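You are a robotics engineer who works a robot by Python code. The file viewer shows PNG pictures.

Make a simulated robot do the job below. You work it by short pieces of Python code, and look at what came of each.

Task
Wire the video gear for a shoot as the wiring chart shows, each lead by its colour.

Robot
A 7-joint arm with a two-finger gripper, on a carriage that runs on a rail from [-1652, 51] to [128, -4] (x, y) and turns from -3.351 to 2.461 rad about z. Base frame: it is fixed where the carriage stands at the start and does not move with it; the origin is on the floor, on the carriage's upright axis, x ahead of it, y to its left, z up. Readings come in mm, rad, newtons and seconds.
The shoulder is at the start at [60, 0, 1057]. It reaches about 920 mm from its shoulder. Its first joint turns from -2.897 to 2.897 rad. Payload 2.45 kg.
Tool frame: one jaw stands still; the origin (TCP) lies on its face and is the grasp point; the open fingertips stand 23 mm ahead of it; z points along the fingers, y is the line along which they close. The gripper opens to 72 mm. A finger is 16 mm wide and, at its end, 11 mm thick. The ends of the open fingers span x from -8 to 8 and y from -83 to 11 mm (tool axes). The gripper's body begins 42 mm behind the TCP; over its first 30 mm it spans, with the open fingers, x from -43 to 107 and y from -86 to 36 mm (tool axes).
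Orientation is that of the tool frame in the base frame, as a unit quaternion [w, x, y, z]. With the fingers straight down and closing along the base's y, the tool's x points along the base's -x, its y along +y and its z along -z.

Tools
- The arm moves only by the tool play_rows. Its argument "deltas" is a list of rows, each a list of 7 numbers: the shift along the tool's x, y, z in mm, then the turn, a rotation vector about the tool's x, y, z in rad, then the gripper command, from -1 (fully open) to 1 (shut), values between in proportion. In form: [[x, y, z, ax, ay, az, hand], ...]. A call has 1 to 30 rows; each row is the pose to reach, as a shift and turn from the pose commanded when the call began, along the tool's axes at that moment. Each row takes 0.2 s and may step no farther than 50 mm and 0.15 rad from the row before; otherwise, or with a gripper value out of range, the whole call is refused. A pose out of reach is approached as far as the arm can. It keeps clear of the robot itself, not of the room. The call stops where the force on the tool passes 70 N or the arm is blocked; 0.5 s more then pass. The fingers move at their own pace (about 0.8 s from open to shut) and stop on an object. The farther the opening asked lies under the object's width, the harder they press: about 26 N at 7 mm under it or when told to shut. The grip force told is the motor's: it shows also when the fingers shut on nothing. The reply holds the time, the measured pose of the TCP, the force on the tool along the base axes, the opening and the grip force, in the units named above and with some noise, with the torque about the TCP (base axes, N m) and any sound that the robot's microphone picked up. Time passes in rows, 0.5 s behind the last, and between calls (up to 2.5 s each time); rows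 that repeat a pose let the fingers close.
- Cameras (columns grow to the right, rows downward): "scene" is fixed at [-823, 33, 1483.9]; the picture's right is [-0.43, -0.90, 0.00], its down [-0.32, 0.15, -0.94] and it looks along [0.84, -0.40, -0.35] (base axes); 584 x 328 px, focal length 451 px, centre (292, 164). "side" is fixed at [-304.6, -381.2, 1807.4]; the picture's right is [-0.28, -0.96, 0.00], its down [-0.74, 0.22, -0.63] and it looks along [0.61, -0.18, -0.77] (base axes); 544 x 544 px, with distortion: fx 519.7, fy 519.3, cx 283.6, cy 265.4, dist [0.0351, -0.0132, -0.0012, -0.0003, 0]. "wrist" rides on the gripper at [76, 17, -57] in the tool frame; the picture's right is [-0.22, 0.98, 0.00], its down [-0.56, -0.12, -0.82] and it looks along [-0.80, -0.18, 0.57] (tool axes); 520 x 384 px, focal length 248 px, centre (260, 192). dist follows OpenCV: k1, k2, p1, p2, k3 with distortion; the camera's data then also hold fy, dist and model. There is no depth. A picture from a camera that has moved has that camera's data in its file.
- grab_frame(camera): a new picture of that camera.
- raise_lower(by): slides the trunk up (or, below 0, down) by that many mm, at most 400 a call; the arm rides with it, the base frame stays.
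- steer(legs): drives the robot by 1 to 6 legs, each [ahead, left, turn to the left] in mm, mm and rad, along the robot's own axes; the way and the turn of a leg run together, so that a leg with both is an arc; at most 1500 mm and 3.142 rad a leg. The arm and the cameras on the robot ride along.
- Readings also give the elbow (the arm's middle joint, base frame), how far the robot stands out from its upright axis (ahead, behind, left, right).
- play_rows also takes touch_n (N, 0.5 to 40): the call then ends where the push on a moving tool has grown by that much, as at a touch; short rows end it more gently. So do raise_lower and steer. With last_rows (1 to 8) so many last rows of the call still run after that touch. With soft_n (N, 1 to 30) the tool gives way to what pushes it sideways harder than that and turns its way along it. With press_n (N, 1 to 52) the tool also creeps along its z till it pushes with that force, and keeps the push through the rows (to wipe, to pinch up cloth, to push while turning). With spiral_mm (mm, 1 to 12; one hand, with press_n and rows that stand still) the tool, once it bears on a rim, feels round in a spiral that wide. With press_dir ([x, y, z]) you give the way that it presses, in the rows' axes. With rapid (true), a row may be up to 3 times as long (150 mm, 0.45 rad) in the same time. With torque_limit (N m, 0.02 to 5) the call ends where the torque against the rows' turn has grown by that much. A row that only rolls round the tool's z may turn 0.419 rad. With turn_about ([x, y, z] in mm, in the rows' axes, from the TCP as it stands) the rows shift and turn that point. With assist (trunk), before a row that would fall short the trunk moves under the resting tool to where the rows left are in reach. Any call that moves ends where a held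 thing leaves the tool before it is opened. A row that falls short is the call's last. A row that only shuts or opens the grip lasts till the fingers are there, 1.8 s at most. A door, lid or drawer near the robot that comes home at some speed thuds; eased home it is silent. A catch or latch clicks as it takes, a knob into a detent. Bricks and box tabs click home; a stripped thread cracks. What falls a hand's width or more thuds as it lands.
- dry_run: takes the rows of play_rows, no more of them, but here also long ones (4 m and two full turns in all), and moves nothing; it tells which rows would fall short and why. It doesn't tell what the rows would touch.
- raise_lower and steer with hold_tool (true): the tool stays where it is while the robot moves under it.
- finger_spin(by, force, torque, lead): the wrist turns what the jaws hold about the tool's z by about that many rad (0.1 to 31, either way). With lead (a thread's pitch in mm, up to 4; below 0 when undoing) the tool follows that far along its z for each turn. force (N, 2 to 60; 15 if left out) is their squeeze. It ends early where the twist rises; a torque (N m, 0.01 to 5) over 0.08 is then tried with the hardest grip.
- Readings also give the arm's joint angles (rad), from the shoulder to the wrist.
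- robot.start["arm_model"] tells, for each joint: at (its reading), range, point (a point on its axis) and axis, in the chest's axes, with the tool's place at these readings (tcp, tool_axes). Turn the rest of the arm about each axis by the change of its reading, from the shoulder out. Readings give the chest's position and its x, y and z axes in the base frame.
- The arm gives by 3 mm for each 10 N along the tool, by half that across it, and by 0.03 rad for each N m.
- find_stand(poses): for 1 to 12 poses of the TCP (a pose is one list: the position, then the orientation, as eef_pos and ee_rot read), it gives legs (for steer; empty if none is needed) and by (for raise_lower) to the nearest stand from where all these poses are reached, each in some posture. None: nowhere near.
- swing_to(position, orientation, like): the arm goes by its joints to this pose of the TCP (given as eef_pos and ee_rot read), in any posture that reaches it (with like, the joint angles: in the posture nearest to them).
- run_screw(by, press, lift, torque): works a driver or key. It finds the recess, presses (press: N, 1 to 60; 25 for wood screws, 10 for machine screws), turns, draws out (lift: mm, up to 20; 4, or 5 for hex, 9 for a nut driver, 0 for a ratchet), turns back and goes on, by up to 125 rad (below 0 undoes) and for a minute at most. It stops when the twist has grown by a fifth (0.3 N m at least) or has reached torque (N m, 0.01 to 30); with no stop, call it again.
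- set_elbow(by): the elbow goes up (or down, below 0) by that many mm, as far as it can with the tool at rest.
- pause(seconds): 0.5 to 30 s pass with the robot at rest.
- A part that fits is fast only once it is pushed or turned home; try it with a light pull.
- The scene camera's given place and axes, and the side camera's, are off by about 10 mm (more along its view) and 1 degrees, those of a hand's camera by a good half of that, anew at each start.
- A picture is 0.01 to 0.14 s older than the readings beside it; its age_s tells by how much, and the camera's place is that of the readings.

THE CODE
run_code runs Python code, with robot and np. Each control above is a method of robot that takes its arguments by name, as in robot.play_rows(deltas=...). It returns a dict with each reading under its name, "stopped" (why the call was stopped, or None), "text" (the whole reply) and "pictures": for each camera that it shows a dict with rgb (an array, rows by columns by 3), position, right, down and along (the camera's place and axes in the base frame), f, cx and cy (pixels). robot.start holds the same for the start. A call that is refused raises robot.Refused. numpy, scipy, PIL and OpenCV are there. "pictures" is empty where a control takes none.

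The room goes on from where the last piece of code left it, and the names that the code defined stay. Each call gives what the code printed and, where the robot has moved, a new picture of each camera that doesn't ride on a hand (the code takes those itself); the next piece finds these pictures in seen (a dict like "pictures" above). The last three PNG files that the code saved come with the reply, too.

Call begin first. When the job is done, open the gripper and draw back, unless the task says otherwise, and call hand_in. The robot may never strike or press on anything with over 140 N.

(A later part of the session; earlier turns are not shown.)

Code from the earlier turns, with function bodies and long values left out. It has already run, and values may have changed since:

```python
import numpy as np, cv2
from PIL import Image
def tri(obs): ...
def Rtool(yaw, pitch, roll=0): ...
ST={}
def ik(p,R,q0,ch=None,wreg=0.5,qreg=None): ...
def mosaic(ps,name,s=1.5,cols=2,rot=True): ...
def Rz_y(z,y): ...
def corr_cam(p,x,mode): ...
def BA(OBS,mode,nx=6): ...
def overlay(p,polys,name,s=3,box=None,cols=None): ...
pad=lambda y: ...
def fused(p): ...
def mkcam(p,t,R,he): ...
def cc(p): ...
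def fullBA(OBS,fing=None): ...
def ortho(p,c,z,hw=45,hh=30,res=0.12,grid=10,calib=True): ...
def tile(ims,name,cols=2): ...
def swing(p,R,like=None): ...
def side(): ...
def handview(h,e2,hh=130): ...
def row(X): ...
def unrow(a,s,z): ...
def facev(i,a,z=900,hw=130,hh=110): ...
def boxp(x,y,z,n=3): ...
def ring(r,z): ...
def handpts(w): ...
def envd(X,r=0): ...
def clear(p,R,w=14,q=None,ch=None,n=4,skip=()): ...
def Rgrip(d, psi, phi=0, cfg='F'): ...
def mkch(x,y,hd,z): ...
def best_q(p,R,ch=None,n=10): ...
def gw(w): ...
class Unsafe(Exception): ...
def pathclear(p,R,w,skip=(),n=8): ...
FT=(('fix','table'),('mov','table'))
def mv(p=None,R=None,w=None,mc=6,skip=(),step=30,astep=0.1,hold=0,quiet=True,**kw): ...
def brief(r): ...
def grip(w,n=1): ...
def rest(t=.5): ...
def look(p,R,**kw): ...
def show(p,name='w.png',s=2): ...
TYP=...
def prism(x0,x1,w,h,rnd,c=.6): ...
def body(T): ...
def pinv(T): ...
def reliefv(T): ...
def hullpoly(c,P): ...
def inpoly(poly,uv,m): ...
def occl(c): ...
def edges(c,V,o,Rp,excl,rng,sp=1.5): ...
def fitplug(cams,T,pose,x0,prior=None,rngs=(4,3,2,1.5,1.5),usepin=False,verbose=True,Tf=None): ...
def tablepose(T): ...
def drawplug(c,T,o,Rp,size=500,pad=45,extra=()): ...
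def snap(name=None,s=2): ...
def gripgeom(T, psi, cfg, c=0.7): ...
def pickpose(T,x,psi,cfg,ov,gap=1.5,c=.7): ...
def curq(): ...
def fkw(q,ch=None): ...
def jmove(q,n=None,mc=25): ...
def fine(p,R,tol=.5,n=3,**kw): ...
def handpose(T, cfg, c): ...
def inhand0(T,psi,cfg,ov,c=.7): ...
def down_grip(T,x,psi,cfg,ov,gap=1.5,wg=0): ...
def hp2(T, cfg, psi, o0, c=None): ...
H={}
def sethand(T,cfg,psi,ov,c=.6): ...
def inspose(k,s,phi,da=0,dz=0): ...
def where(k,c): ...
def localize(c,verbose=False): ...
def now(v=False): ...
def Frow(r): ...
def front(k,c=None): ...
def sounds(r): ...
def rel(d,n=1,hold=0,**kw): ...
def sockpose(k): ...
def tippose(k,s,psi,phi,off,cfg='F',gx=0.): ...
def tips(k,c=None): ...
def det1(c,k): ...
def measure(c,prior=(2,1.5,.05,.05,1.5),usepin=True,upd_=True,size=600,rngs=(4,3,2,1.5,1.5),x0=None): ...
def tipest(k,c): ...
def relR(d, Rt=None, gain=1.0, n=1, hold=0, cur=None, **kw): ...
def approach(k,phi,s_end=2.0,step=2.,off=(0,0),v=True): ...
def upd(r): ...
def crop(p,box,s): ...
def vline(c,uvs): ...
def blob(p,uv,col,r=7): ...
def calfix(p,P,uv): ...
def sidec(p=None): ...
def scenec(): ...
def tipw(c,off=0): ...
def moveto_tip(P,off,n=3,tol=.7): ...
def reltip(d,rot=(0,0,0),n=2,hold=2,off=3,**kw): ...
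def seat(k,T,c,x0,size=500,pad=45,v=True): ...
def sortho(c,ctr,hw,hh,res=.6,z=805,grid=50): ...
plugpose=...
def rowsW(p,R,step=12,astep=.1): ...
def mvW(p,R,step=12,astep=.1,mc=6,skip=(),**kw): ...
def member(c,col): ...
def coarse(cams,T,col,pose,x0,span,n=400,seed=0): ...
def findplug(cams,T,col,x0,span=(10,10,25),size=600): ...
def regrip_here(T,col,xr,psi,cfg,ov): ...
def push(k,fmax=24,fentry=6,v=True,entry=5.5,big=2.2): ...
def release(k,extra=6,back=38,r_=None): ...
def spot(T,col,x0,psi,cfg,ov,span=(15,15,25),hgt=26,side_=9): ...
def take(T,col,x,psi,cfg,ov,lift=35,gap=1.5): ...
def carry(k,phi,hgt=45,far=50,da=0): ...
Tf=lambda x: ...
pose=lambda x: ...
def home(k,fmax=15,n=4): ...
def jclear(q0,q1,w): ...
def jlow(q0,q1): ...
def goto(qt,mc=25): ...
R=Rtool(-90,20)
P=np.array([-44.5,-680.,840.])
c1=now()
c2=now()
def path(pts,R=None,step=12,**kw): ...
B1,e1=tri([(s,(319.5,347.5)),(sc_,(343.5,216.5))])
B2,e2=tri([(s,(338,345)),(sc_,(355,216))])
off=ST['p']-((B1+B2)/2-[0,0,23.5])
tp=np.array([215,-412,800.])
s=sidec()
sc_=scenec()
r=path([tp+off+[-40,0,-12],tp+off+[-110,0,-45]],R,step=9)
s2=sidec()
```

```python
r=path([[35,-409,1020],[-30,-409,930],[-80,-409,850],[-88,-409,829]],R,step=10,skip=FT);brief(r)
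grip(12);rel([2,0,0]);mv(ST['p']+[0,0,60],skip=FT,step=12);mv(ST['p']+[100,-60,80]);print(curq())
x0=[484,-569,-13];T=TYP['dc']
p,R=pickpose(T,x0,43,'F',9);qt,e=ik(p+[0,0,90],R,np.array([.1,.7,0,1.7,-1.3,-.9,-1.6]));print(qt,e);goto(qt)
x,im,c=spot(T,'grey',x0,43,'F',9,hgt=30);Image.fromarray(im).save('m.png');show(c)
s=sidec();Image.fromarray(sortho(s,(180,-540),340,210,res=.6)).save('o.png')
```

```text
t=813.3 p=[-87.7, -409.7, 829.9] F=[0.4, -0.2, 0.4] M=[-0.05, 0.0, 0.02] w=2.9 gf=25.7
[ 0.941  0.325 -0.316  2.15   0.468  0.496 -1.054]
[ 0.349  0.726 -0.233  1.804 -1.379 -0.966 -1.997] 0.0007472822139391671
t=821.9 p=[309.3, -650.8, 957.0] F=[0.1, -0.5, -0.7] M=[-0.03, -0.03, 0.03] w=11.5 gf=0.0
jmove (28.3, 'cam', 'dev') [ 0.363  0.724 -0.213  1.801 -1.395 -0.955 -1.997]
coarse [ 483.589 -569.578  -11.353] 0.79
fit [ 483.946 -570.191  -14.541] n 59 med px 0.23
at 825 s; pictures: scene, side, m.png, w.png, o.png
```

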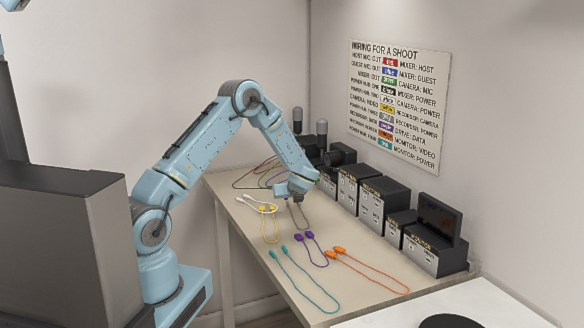

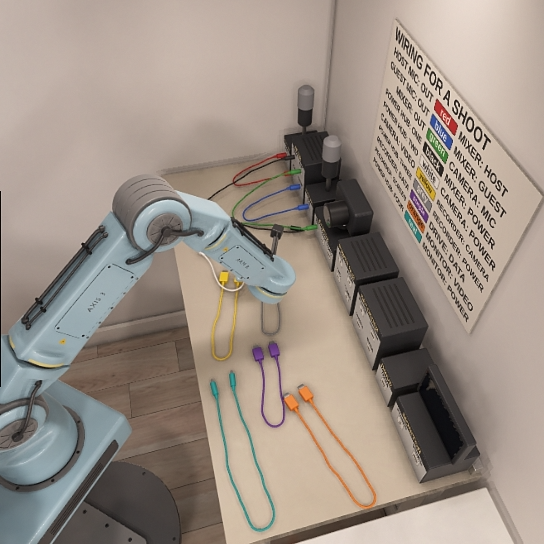

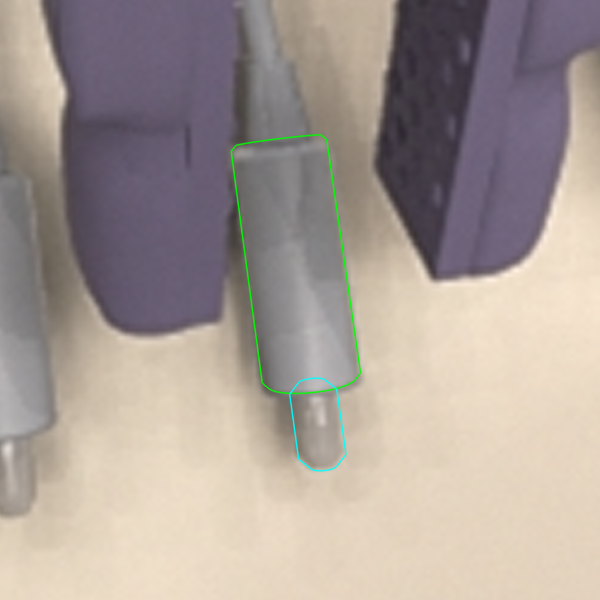

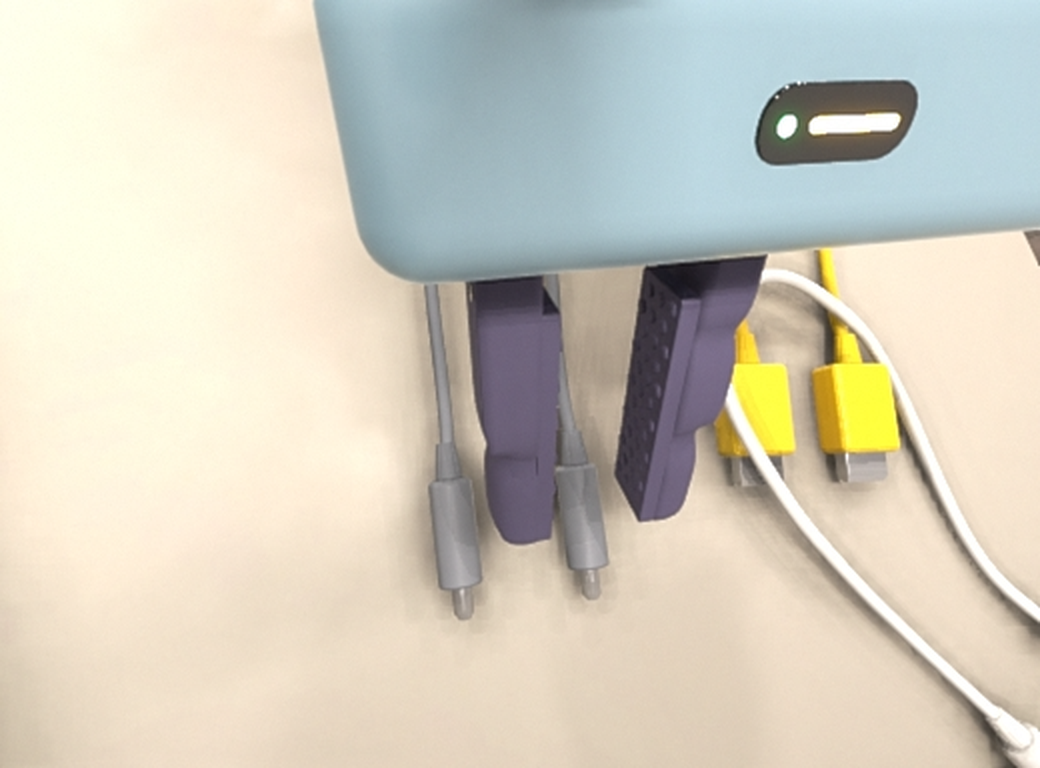

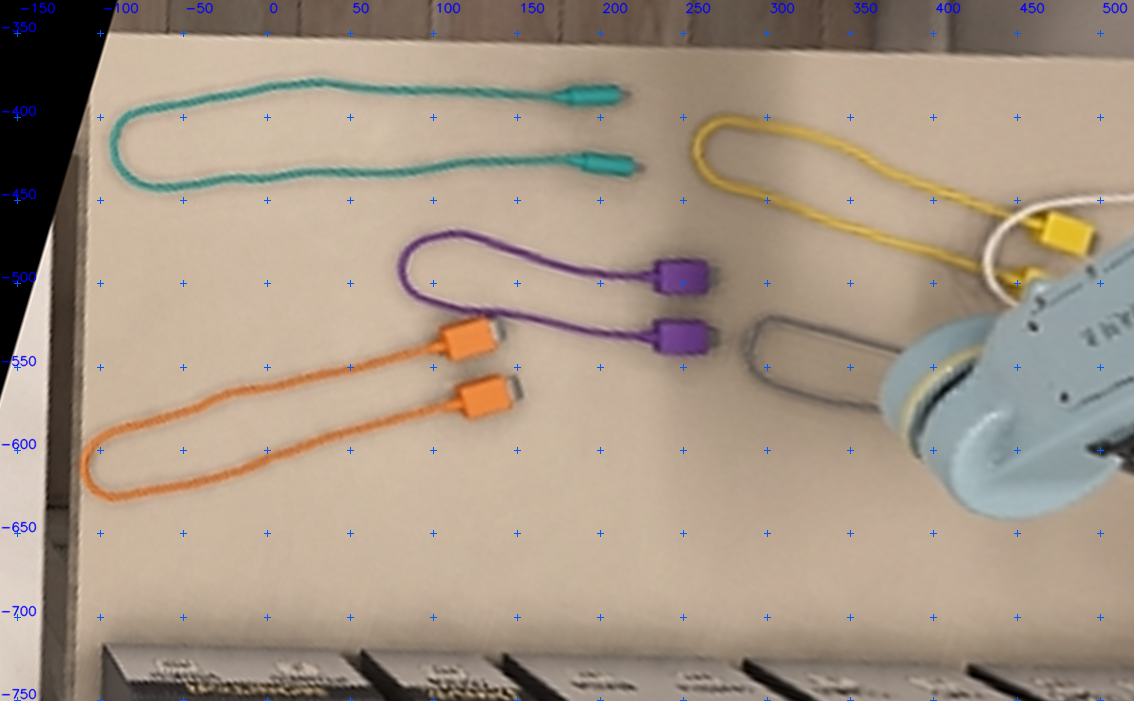

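```python
ims=take(T,'grey',x,43,'F',9,lift=30)
if ims:
    tile(ims,'m.png',2)
    _,Rf=inspose('hub3',30,45)
    r=mvW(np.array([420,-590,1000]),ST['R'],step=12,touch_n=3.5)
    r=mvW(np.array([390,-600,1150]),ST['R'],step=12,touch_n=3.5);print(curq())
    r=mvW(np.array([360,-620,1275]),ST['R'],step=12,touch_n=3.5);print(curq())
    rest(1);s=sidec();sc_=scenec();tile([crop(s,(150,50,450,400),2),crop(sc_,(200,0,500,328),2)[:656].repeat(1,0)[np.r_[0:656,612:656]]],'o.png')
```

```text
t=830.3 p=[447.4, -568.9, 820.7] F=[-0.2, 0.3, -1.2] M=[0.0, 0.01, 0.04] w=18.8 gf=0.1 stopped in row 10: the force on the tool changed by as much as was asked; the commanded pose now lies on the row's line, as far along as the tool got
touch [-0.08   0.282 -1.367] True [-0.2, 0.3, -1.2]
t=831.6 p=[448.2, -569.6, 821.9] F=[-0.9, 0.3, 0.6] M=[0.0, 0.0, -0.03] w=10.5 gf=25.7 mean force: [0.14, -0.07, -0.02]
fit [-0.211  0.374 -0.002  0.001  0.102] n 83 med px 0.28
fit [-1.075  0.07  -0.002  0.     1.123] n 79 med px 0.12
free: fit [-1.191 -0.107 -0.036 -2.883  1.264] n 80 med px 0.07
[ 0.433  0.464 -0.297  1.452 -1.749 -1.33  -1.237]
[ 0.565  0.499 -0.248  1.004 -1.712 -1.71  -0.796]
at 853 s; pictures: scene, side, m.png, o.png
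```

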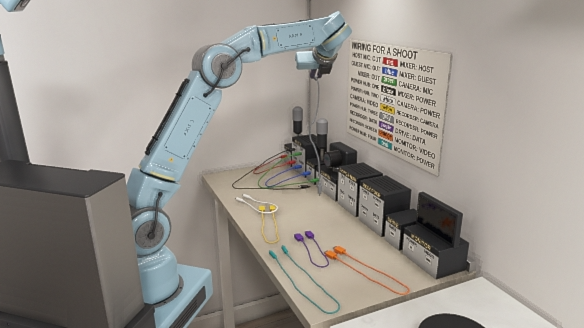

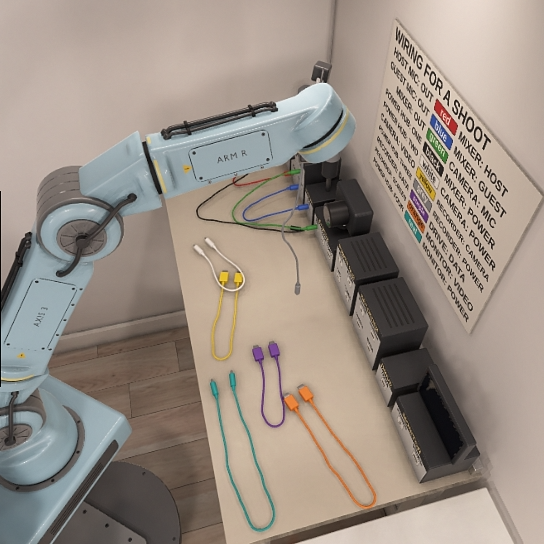

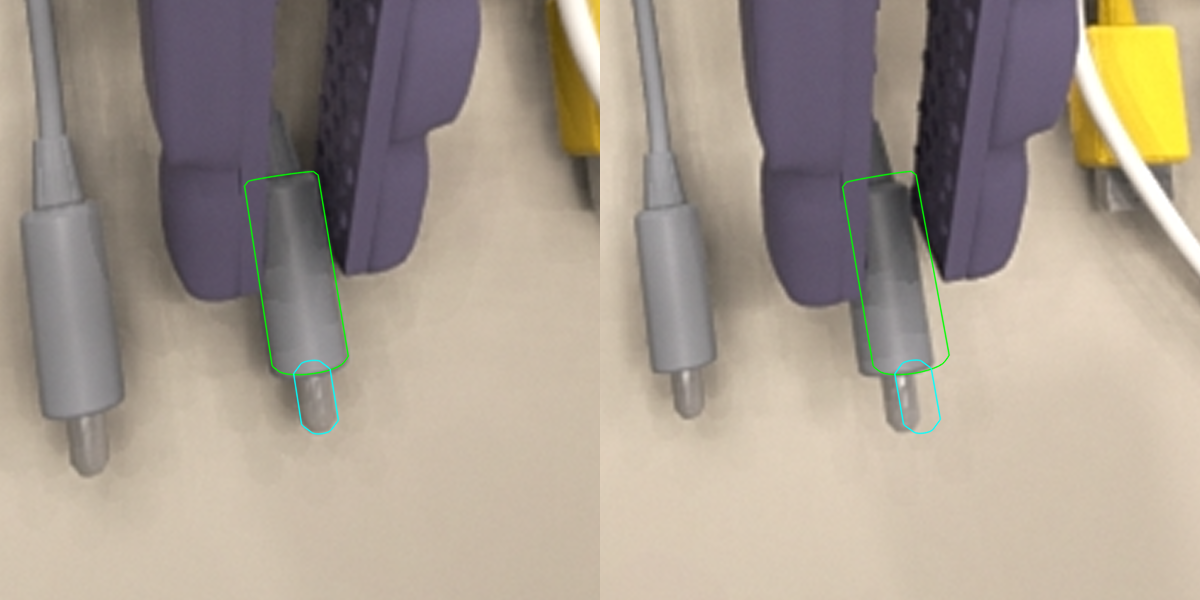

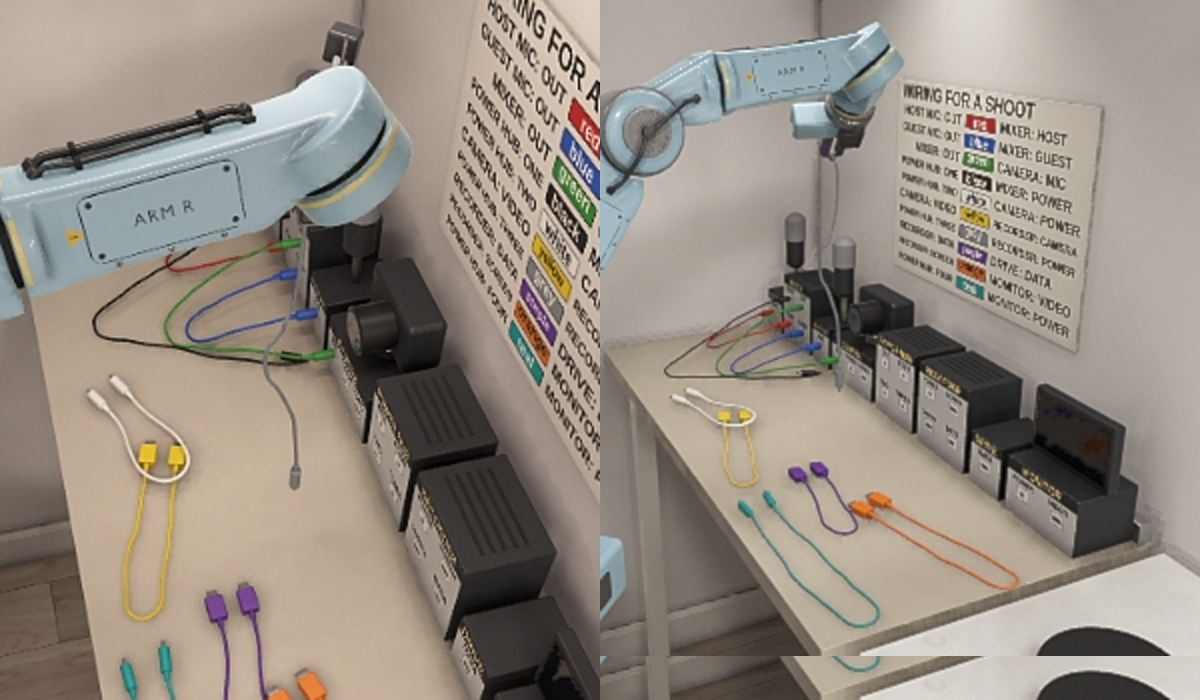

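```python
c0=now();print(ST['r']['gripper_width'])
r=mvW(np.array([300,-640,1275]),Rf,step=10,astep=.07,touch_n=3.5);print(curq());rest(2)
c=now();ps=lambda c:hp2(T,'F',43,H['o0'],c)
tile([drawplug(cc_,T,*ps(cc_)(np.zeros(5)),size=450,pad=35) for cc_ in (H['c1'],H['c2'],c0,c)],'m.png',4);show(c)
s=sidec();sc_=scenec();tile([crop(s,(200,100,500,400),2),crop(sc_,(200,0,500,300),2)],'o.png')
```

```text
9.8
[ 0.269  0.278 -0.565  1.492 -1.895 -0.744  0.042]
at 863 s; pictures: scene, side, m.png, w.png, o.png
```

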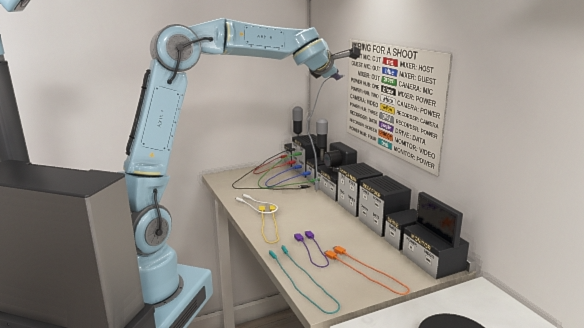

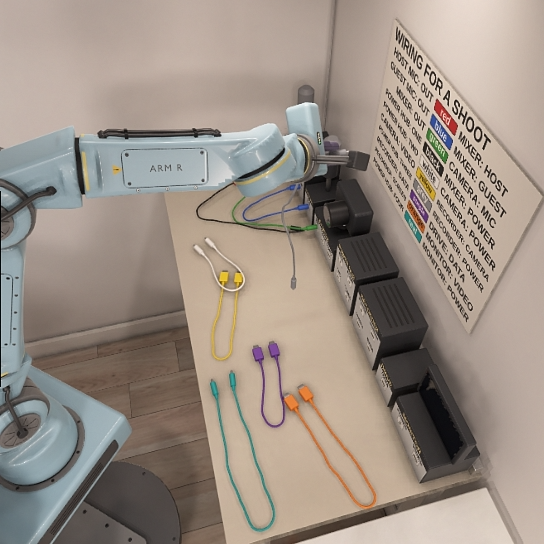

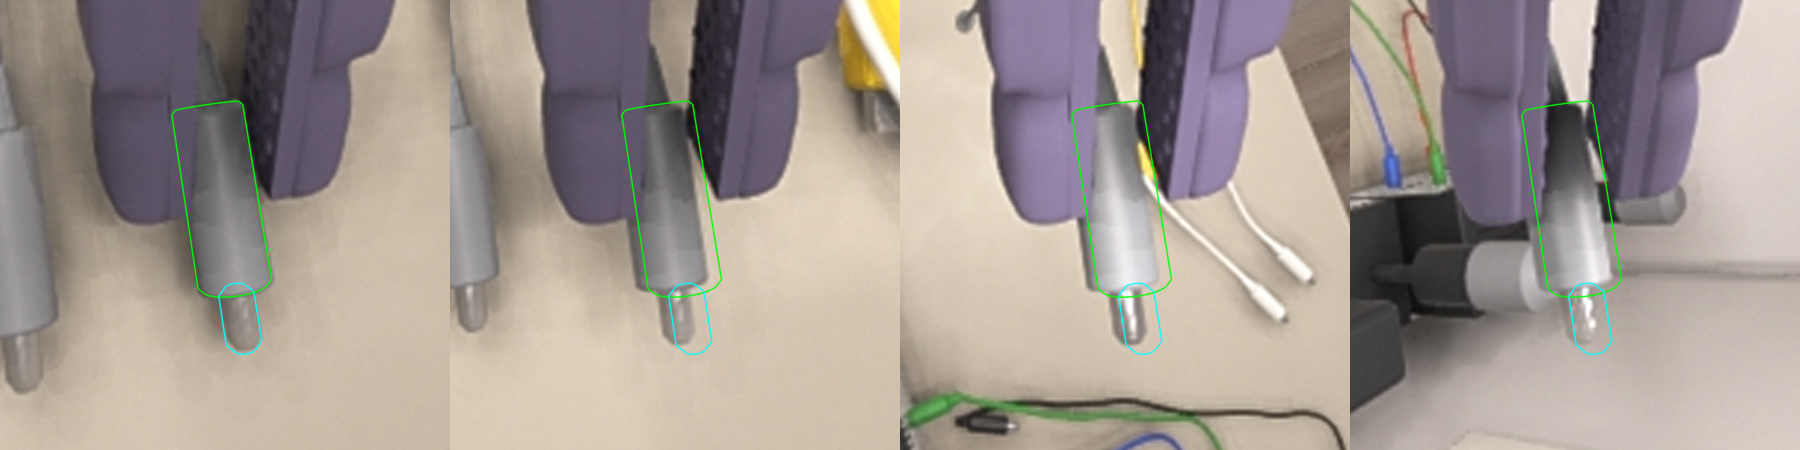

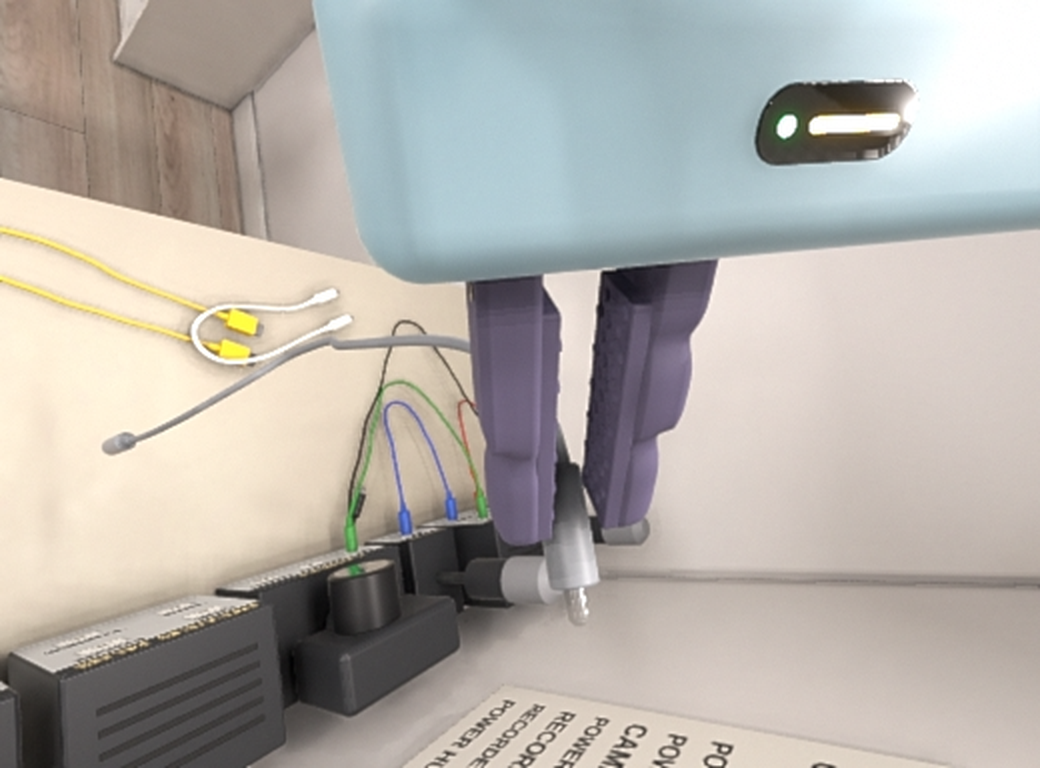

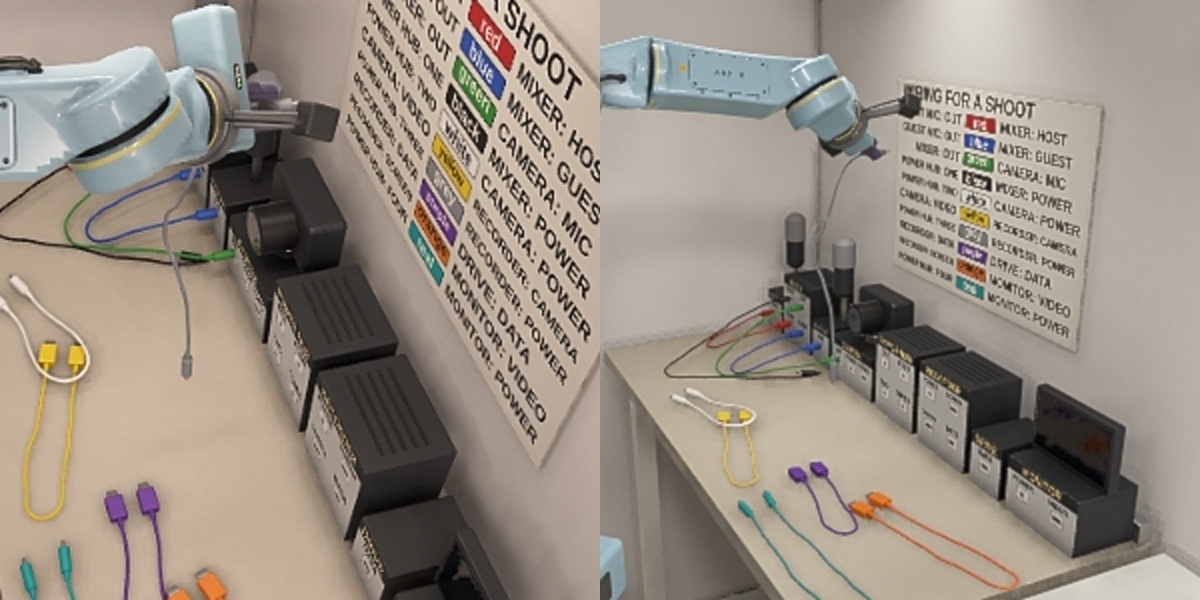

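```python
ims=[]
for cc_ in (H['c1'],H['c2'],c0):
    best=None
    for x0_ in ([0,0,0,0,0],[0,0,-2,8,0],[0,-1,-1,4,-3],[0,0,-3,12,0]):
        xx=fitplug([cc_],T,ps(cc_),x0_,prior=(3,3,5,15,8),usepin=True,rngs=(3,2.5,2,1.5,1.5))
    ims.append(drawplug(cc_,T,*ps(cc_)(xx),size=500,pad=35));print()
tile(ims,'m.png',3)
B,e=tri([(s,(293.5,283)),(sc_,(316.5,186)),(c,(460,162))]);print(B,e)
off=ST['p']-(B-[0,0,23.5]);print(off)
tp=np.array([280,-672,800.]);print(clear(tp+off,Rf,10))
```

```text
fit [ 0.826  1.332 -3.196 -0.762 -0.545] n 82 med px 0.2
fit [ 0.698  1.917 -1.043  9.314 -4.245] n 77 med px 0.25
fit [-6.958 -4.992 23.374  4.824 -4.78 ] n 88 med px 0.2
fit [ 0.817  1.613  0.627 15.471 -3.313] n 75 med px 0.27

fit [-0.544 -1.574 -0.506  5.138  0.346] n 85 med px 0.14
fit [-0.49  -1.517 -0.716  5.083  0.296] n 85 med px 0.15
fit [-0.525 -1.555 -0.573  5.128  0.328] n 85 med px 0.15
fit [-0.461 -1.484 -0.833  5.028  0.256] n 84 med px 0.15

fit [-0.932 -1.502 -0.662  2.828  0.222] n 85 med px 0.22
fit [-1.132 -1.511  0.245  3.623 -0.113] n 84 med px 0.19
fit [-0.442  0.219 -0.679  7.733 -5.756] n 79 med px 0.25
fit [-1.163 -1.494  0.345  3.925 -0.171] n 83 med px 0.19

[ 328.531 -598.776  920.384] [2.2, 1.6, 2.3]
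[-28.631 -41.424 377.116]
[(94.0, 'fix', 'dev'), (102.8, 'cam', 'dev'), (108.8, 'mov', 'dev'), (120.0, 'palm', 'dev')]
at 863 s; pictures: m.png
```

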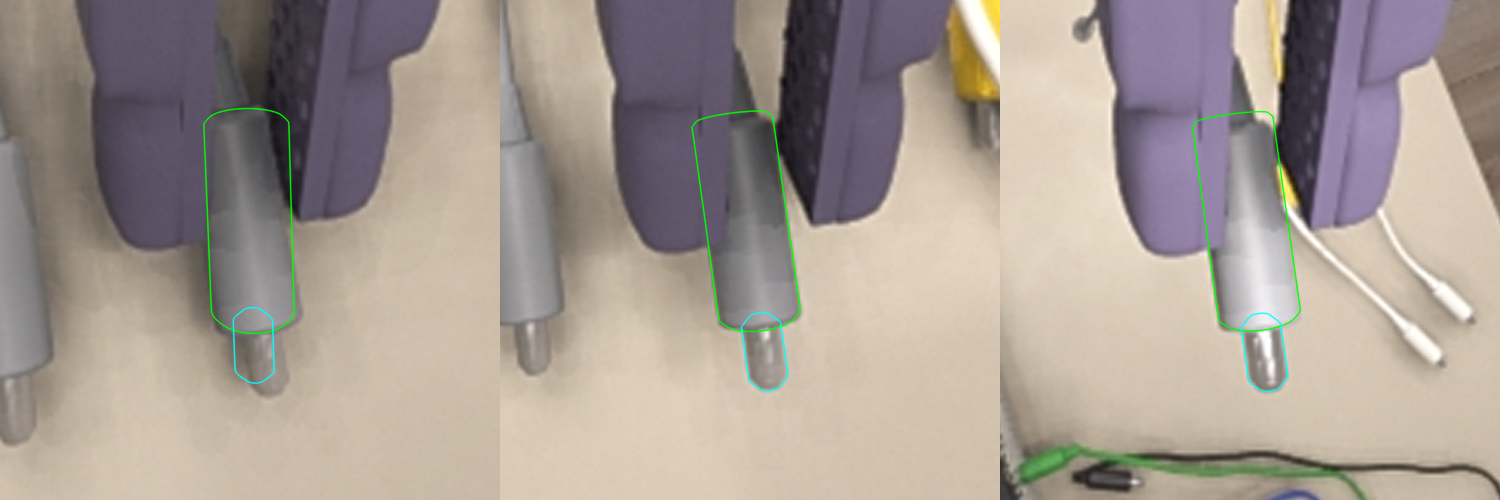

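```python
_,Rg=plugpose([0,0,0],-66)
r=mvW(np.array([290,-640,1245]),Rg,step=10,astep=.06,touch_n=3.5);print(curq());rest(2.5)
s=sidec();sc_=scenec();c=now();tile([crop(s,(200,100,500,400),2),crop(sc_,(200,0,500,300),2)],'o.png');show(c)
```

```text
[ 0.223  0.326 -0.613  1.412 -2.264 -0.869 -0.419]
at 872 s; pictures: scene, side, o.png, w.png
```

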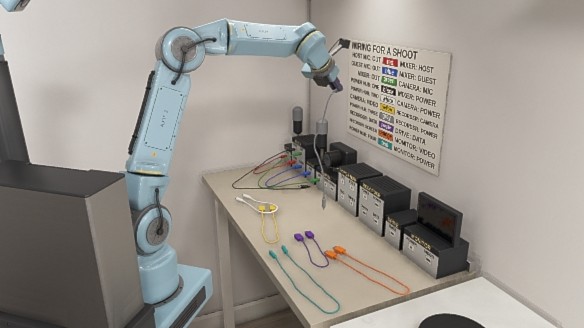

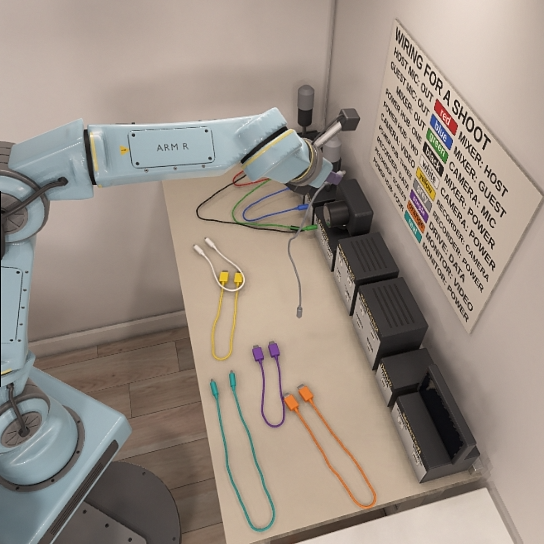

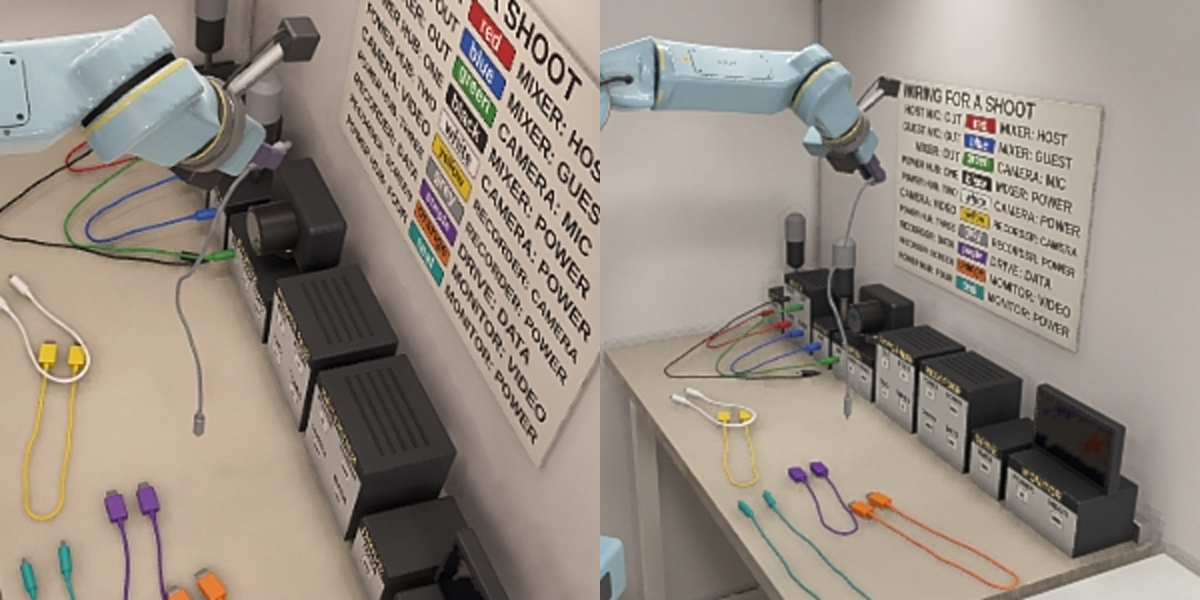

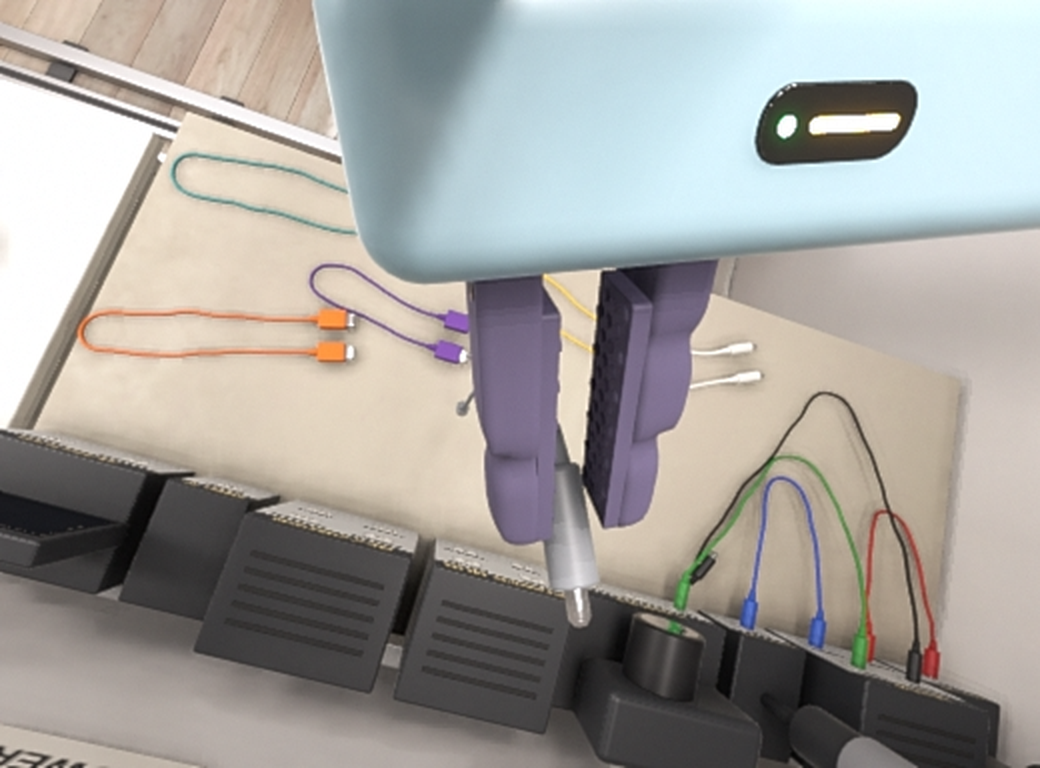

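```python
B,e=tri([(s,(299.5,312)),(sc_,(324,203.5)),(c,(288,179))]);print(B,e)
off=ST['p']-(B-[0,0,23.5]);print(off)
tp=np.array([278,-678,800.])
r=mv(tp+off+[0,0,30],step=7,touch_n=3.5);rest(1.5)
r=mv(tp+off+[0,0,1],step=5,touch_n=3.5)
r=mv(ST['p']+[3,60,-25],step=8,touch_n=3.5)
r=mv(ST['p']+[10,50,-70],step=8,touch_n=3.5);brief(r);print(curq())
s=sidec();sc_=scenec();c=now();tile([crop(s,(200,100,500,400),2),crop(sc_,(200,0,500,300),2)],'o.png');show(c)
```

```text
[ 278.186 -597.769  881.049] [2.2, 1.7, 2.4]
[ 13.714 -40.431 388.051]
t=886.3 p=[305.3, -608.4, 1094.9] F=[0.3, -0.4, 0.5] M=[0.03, -0.01, -0.02] w=9.8 gf=25.7
[ 0.29   0.33  -0.412  1.857 -1.979 -0.384 -1.037]
at 886 s; pictures: scene, side, o.png, w.png
```

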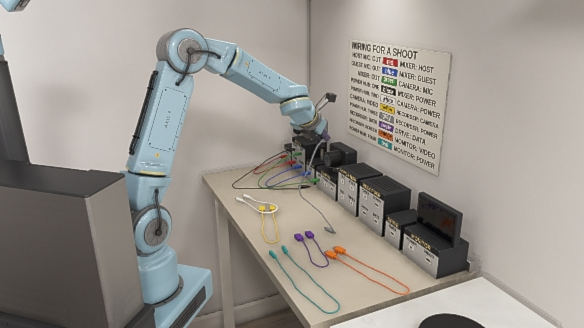

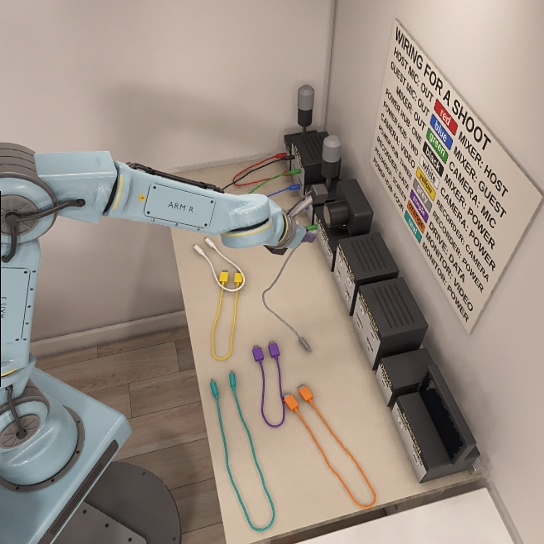

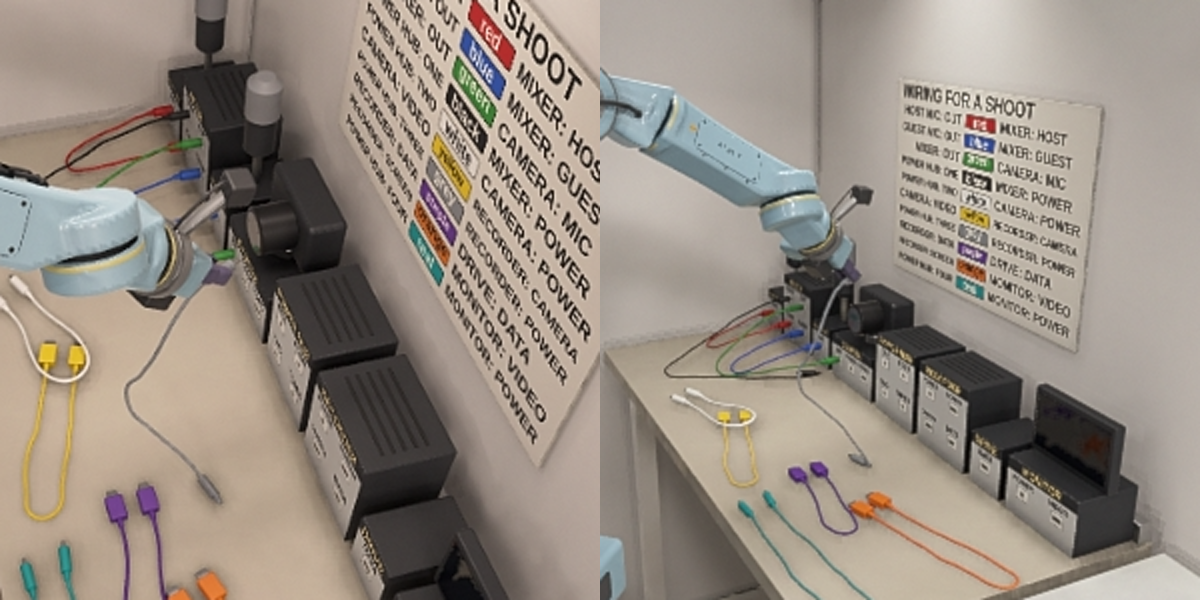

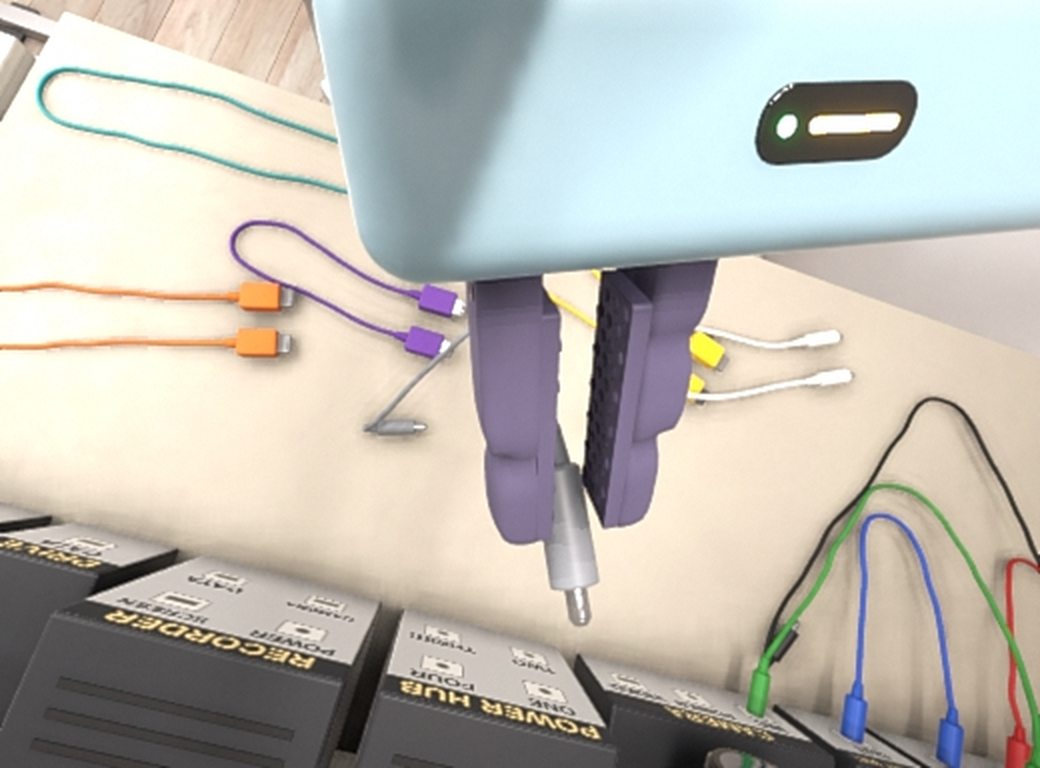

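```python
r=mv([285,-630,1215],step=10,touch_n=3.5);r=mv([305,-700,1225],step=8,touch_n=3.5);rest(2.5)
s=sidec();sc_=scenec();c=now();tile([crop(s,(260,240,400,380),4),crop(sc_,(270,130,410,270),4)],'o.png');show(c)
```

```text
at 898 s; pictures: scene, side, o.png, w.png
```

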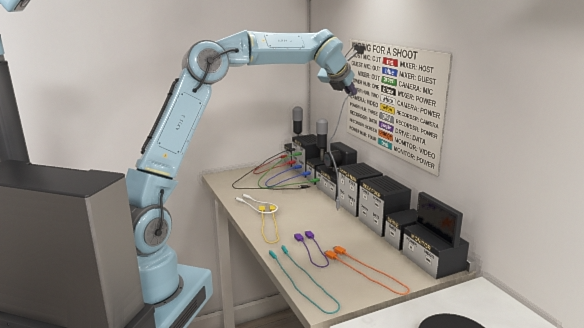

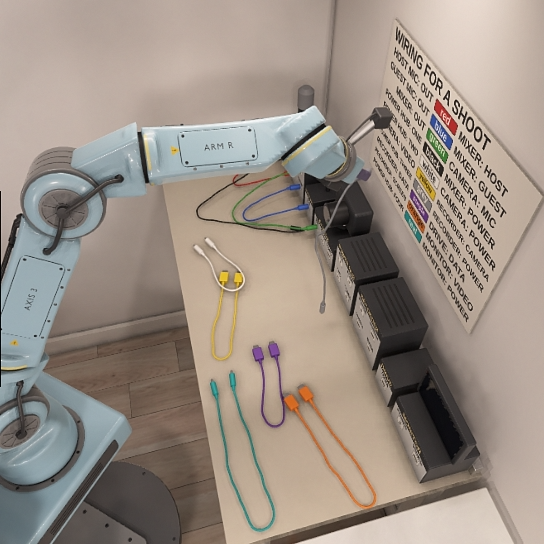

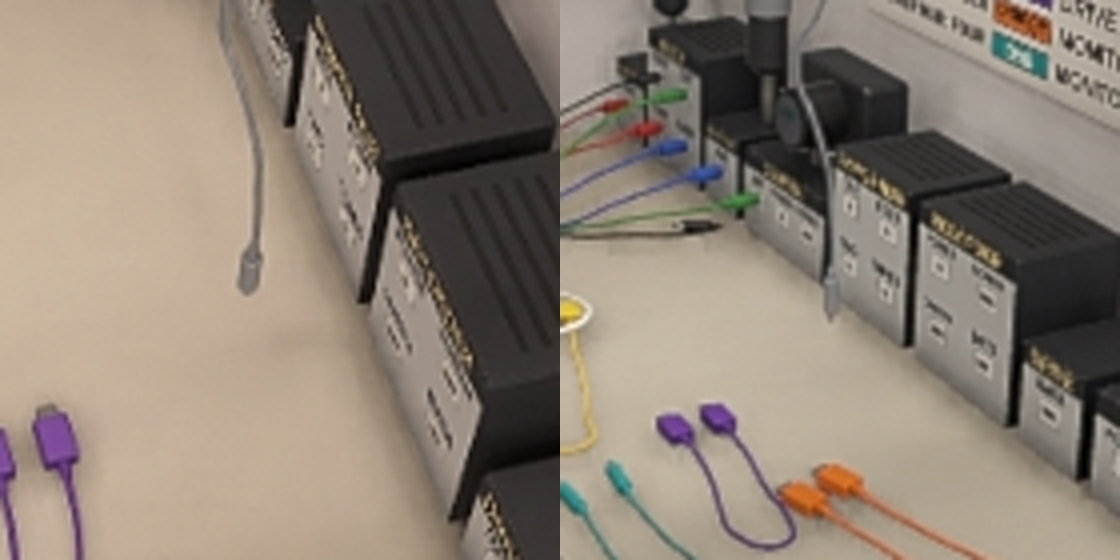

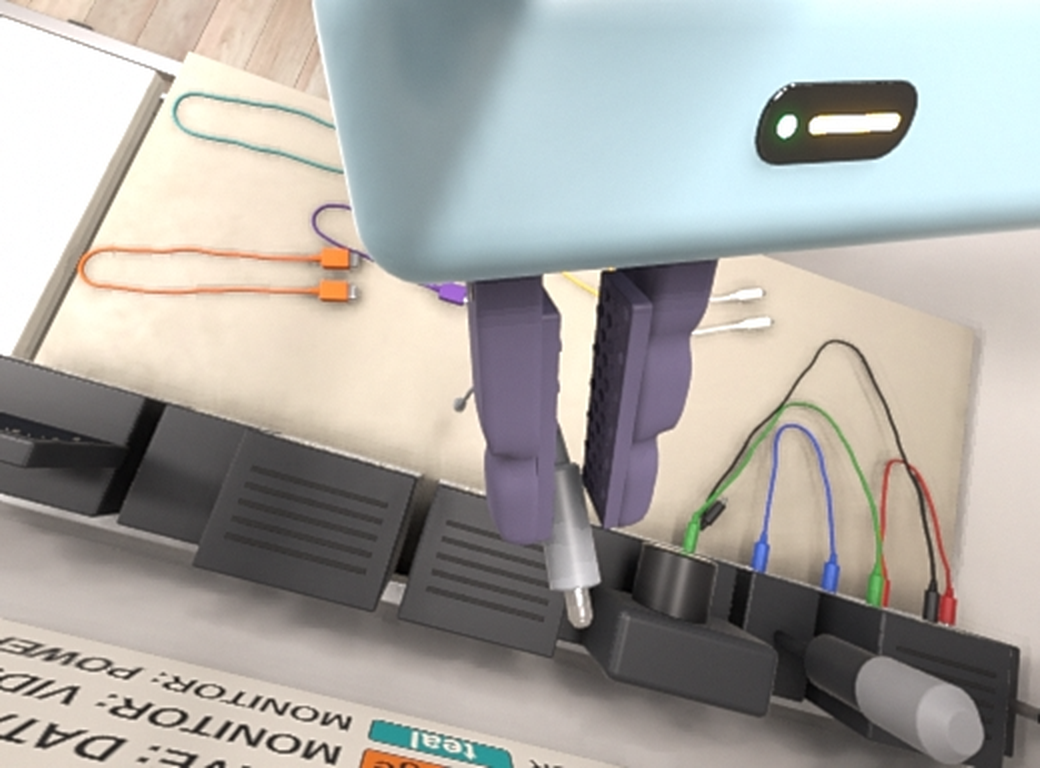

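```python
B,e=tri([(s,(322.5,308.7)),(sc_,(338,204.3)),(c,(289,181))]);print(B,e)
off=ST['p']-(B-[0,0,23.5]);print(off)
tp=np.array([288,-700,800.]);ims=[]
r=mv(tp+off+[0,0,15],step=7,touch_n=3.5);rest(1.5)
for d in ([0,0,-2],[0,25,-8],[0,50,-16],[0,80,-28],[0,110,-50],[0,125,-85]):
    r=mv(tp+off+d,step=6,touch_n=3.5);ims.append(crop(sidec(),(270,280,370,380),4))
tile(ims,'o.png',3);show(now())
```

```text
[ 287.46  -655.037  860.803] [1.4, 0.3, 1.7]
[ 18.74  -45.963 387.397]
at 912 s; pictures: scene, side, o.png, w.png
```

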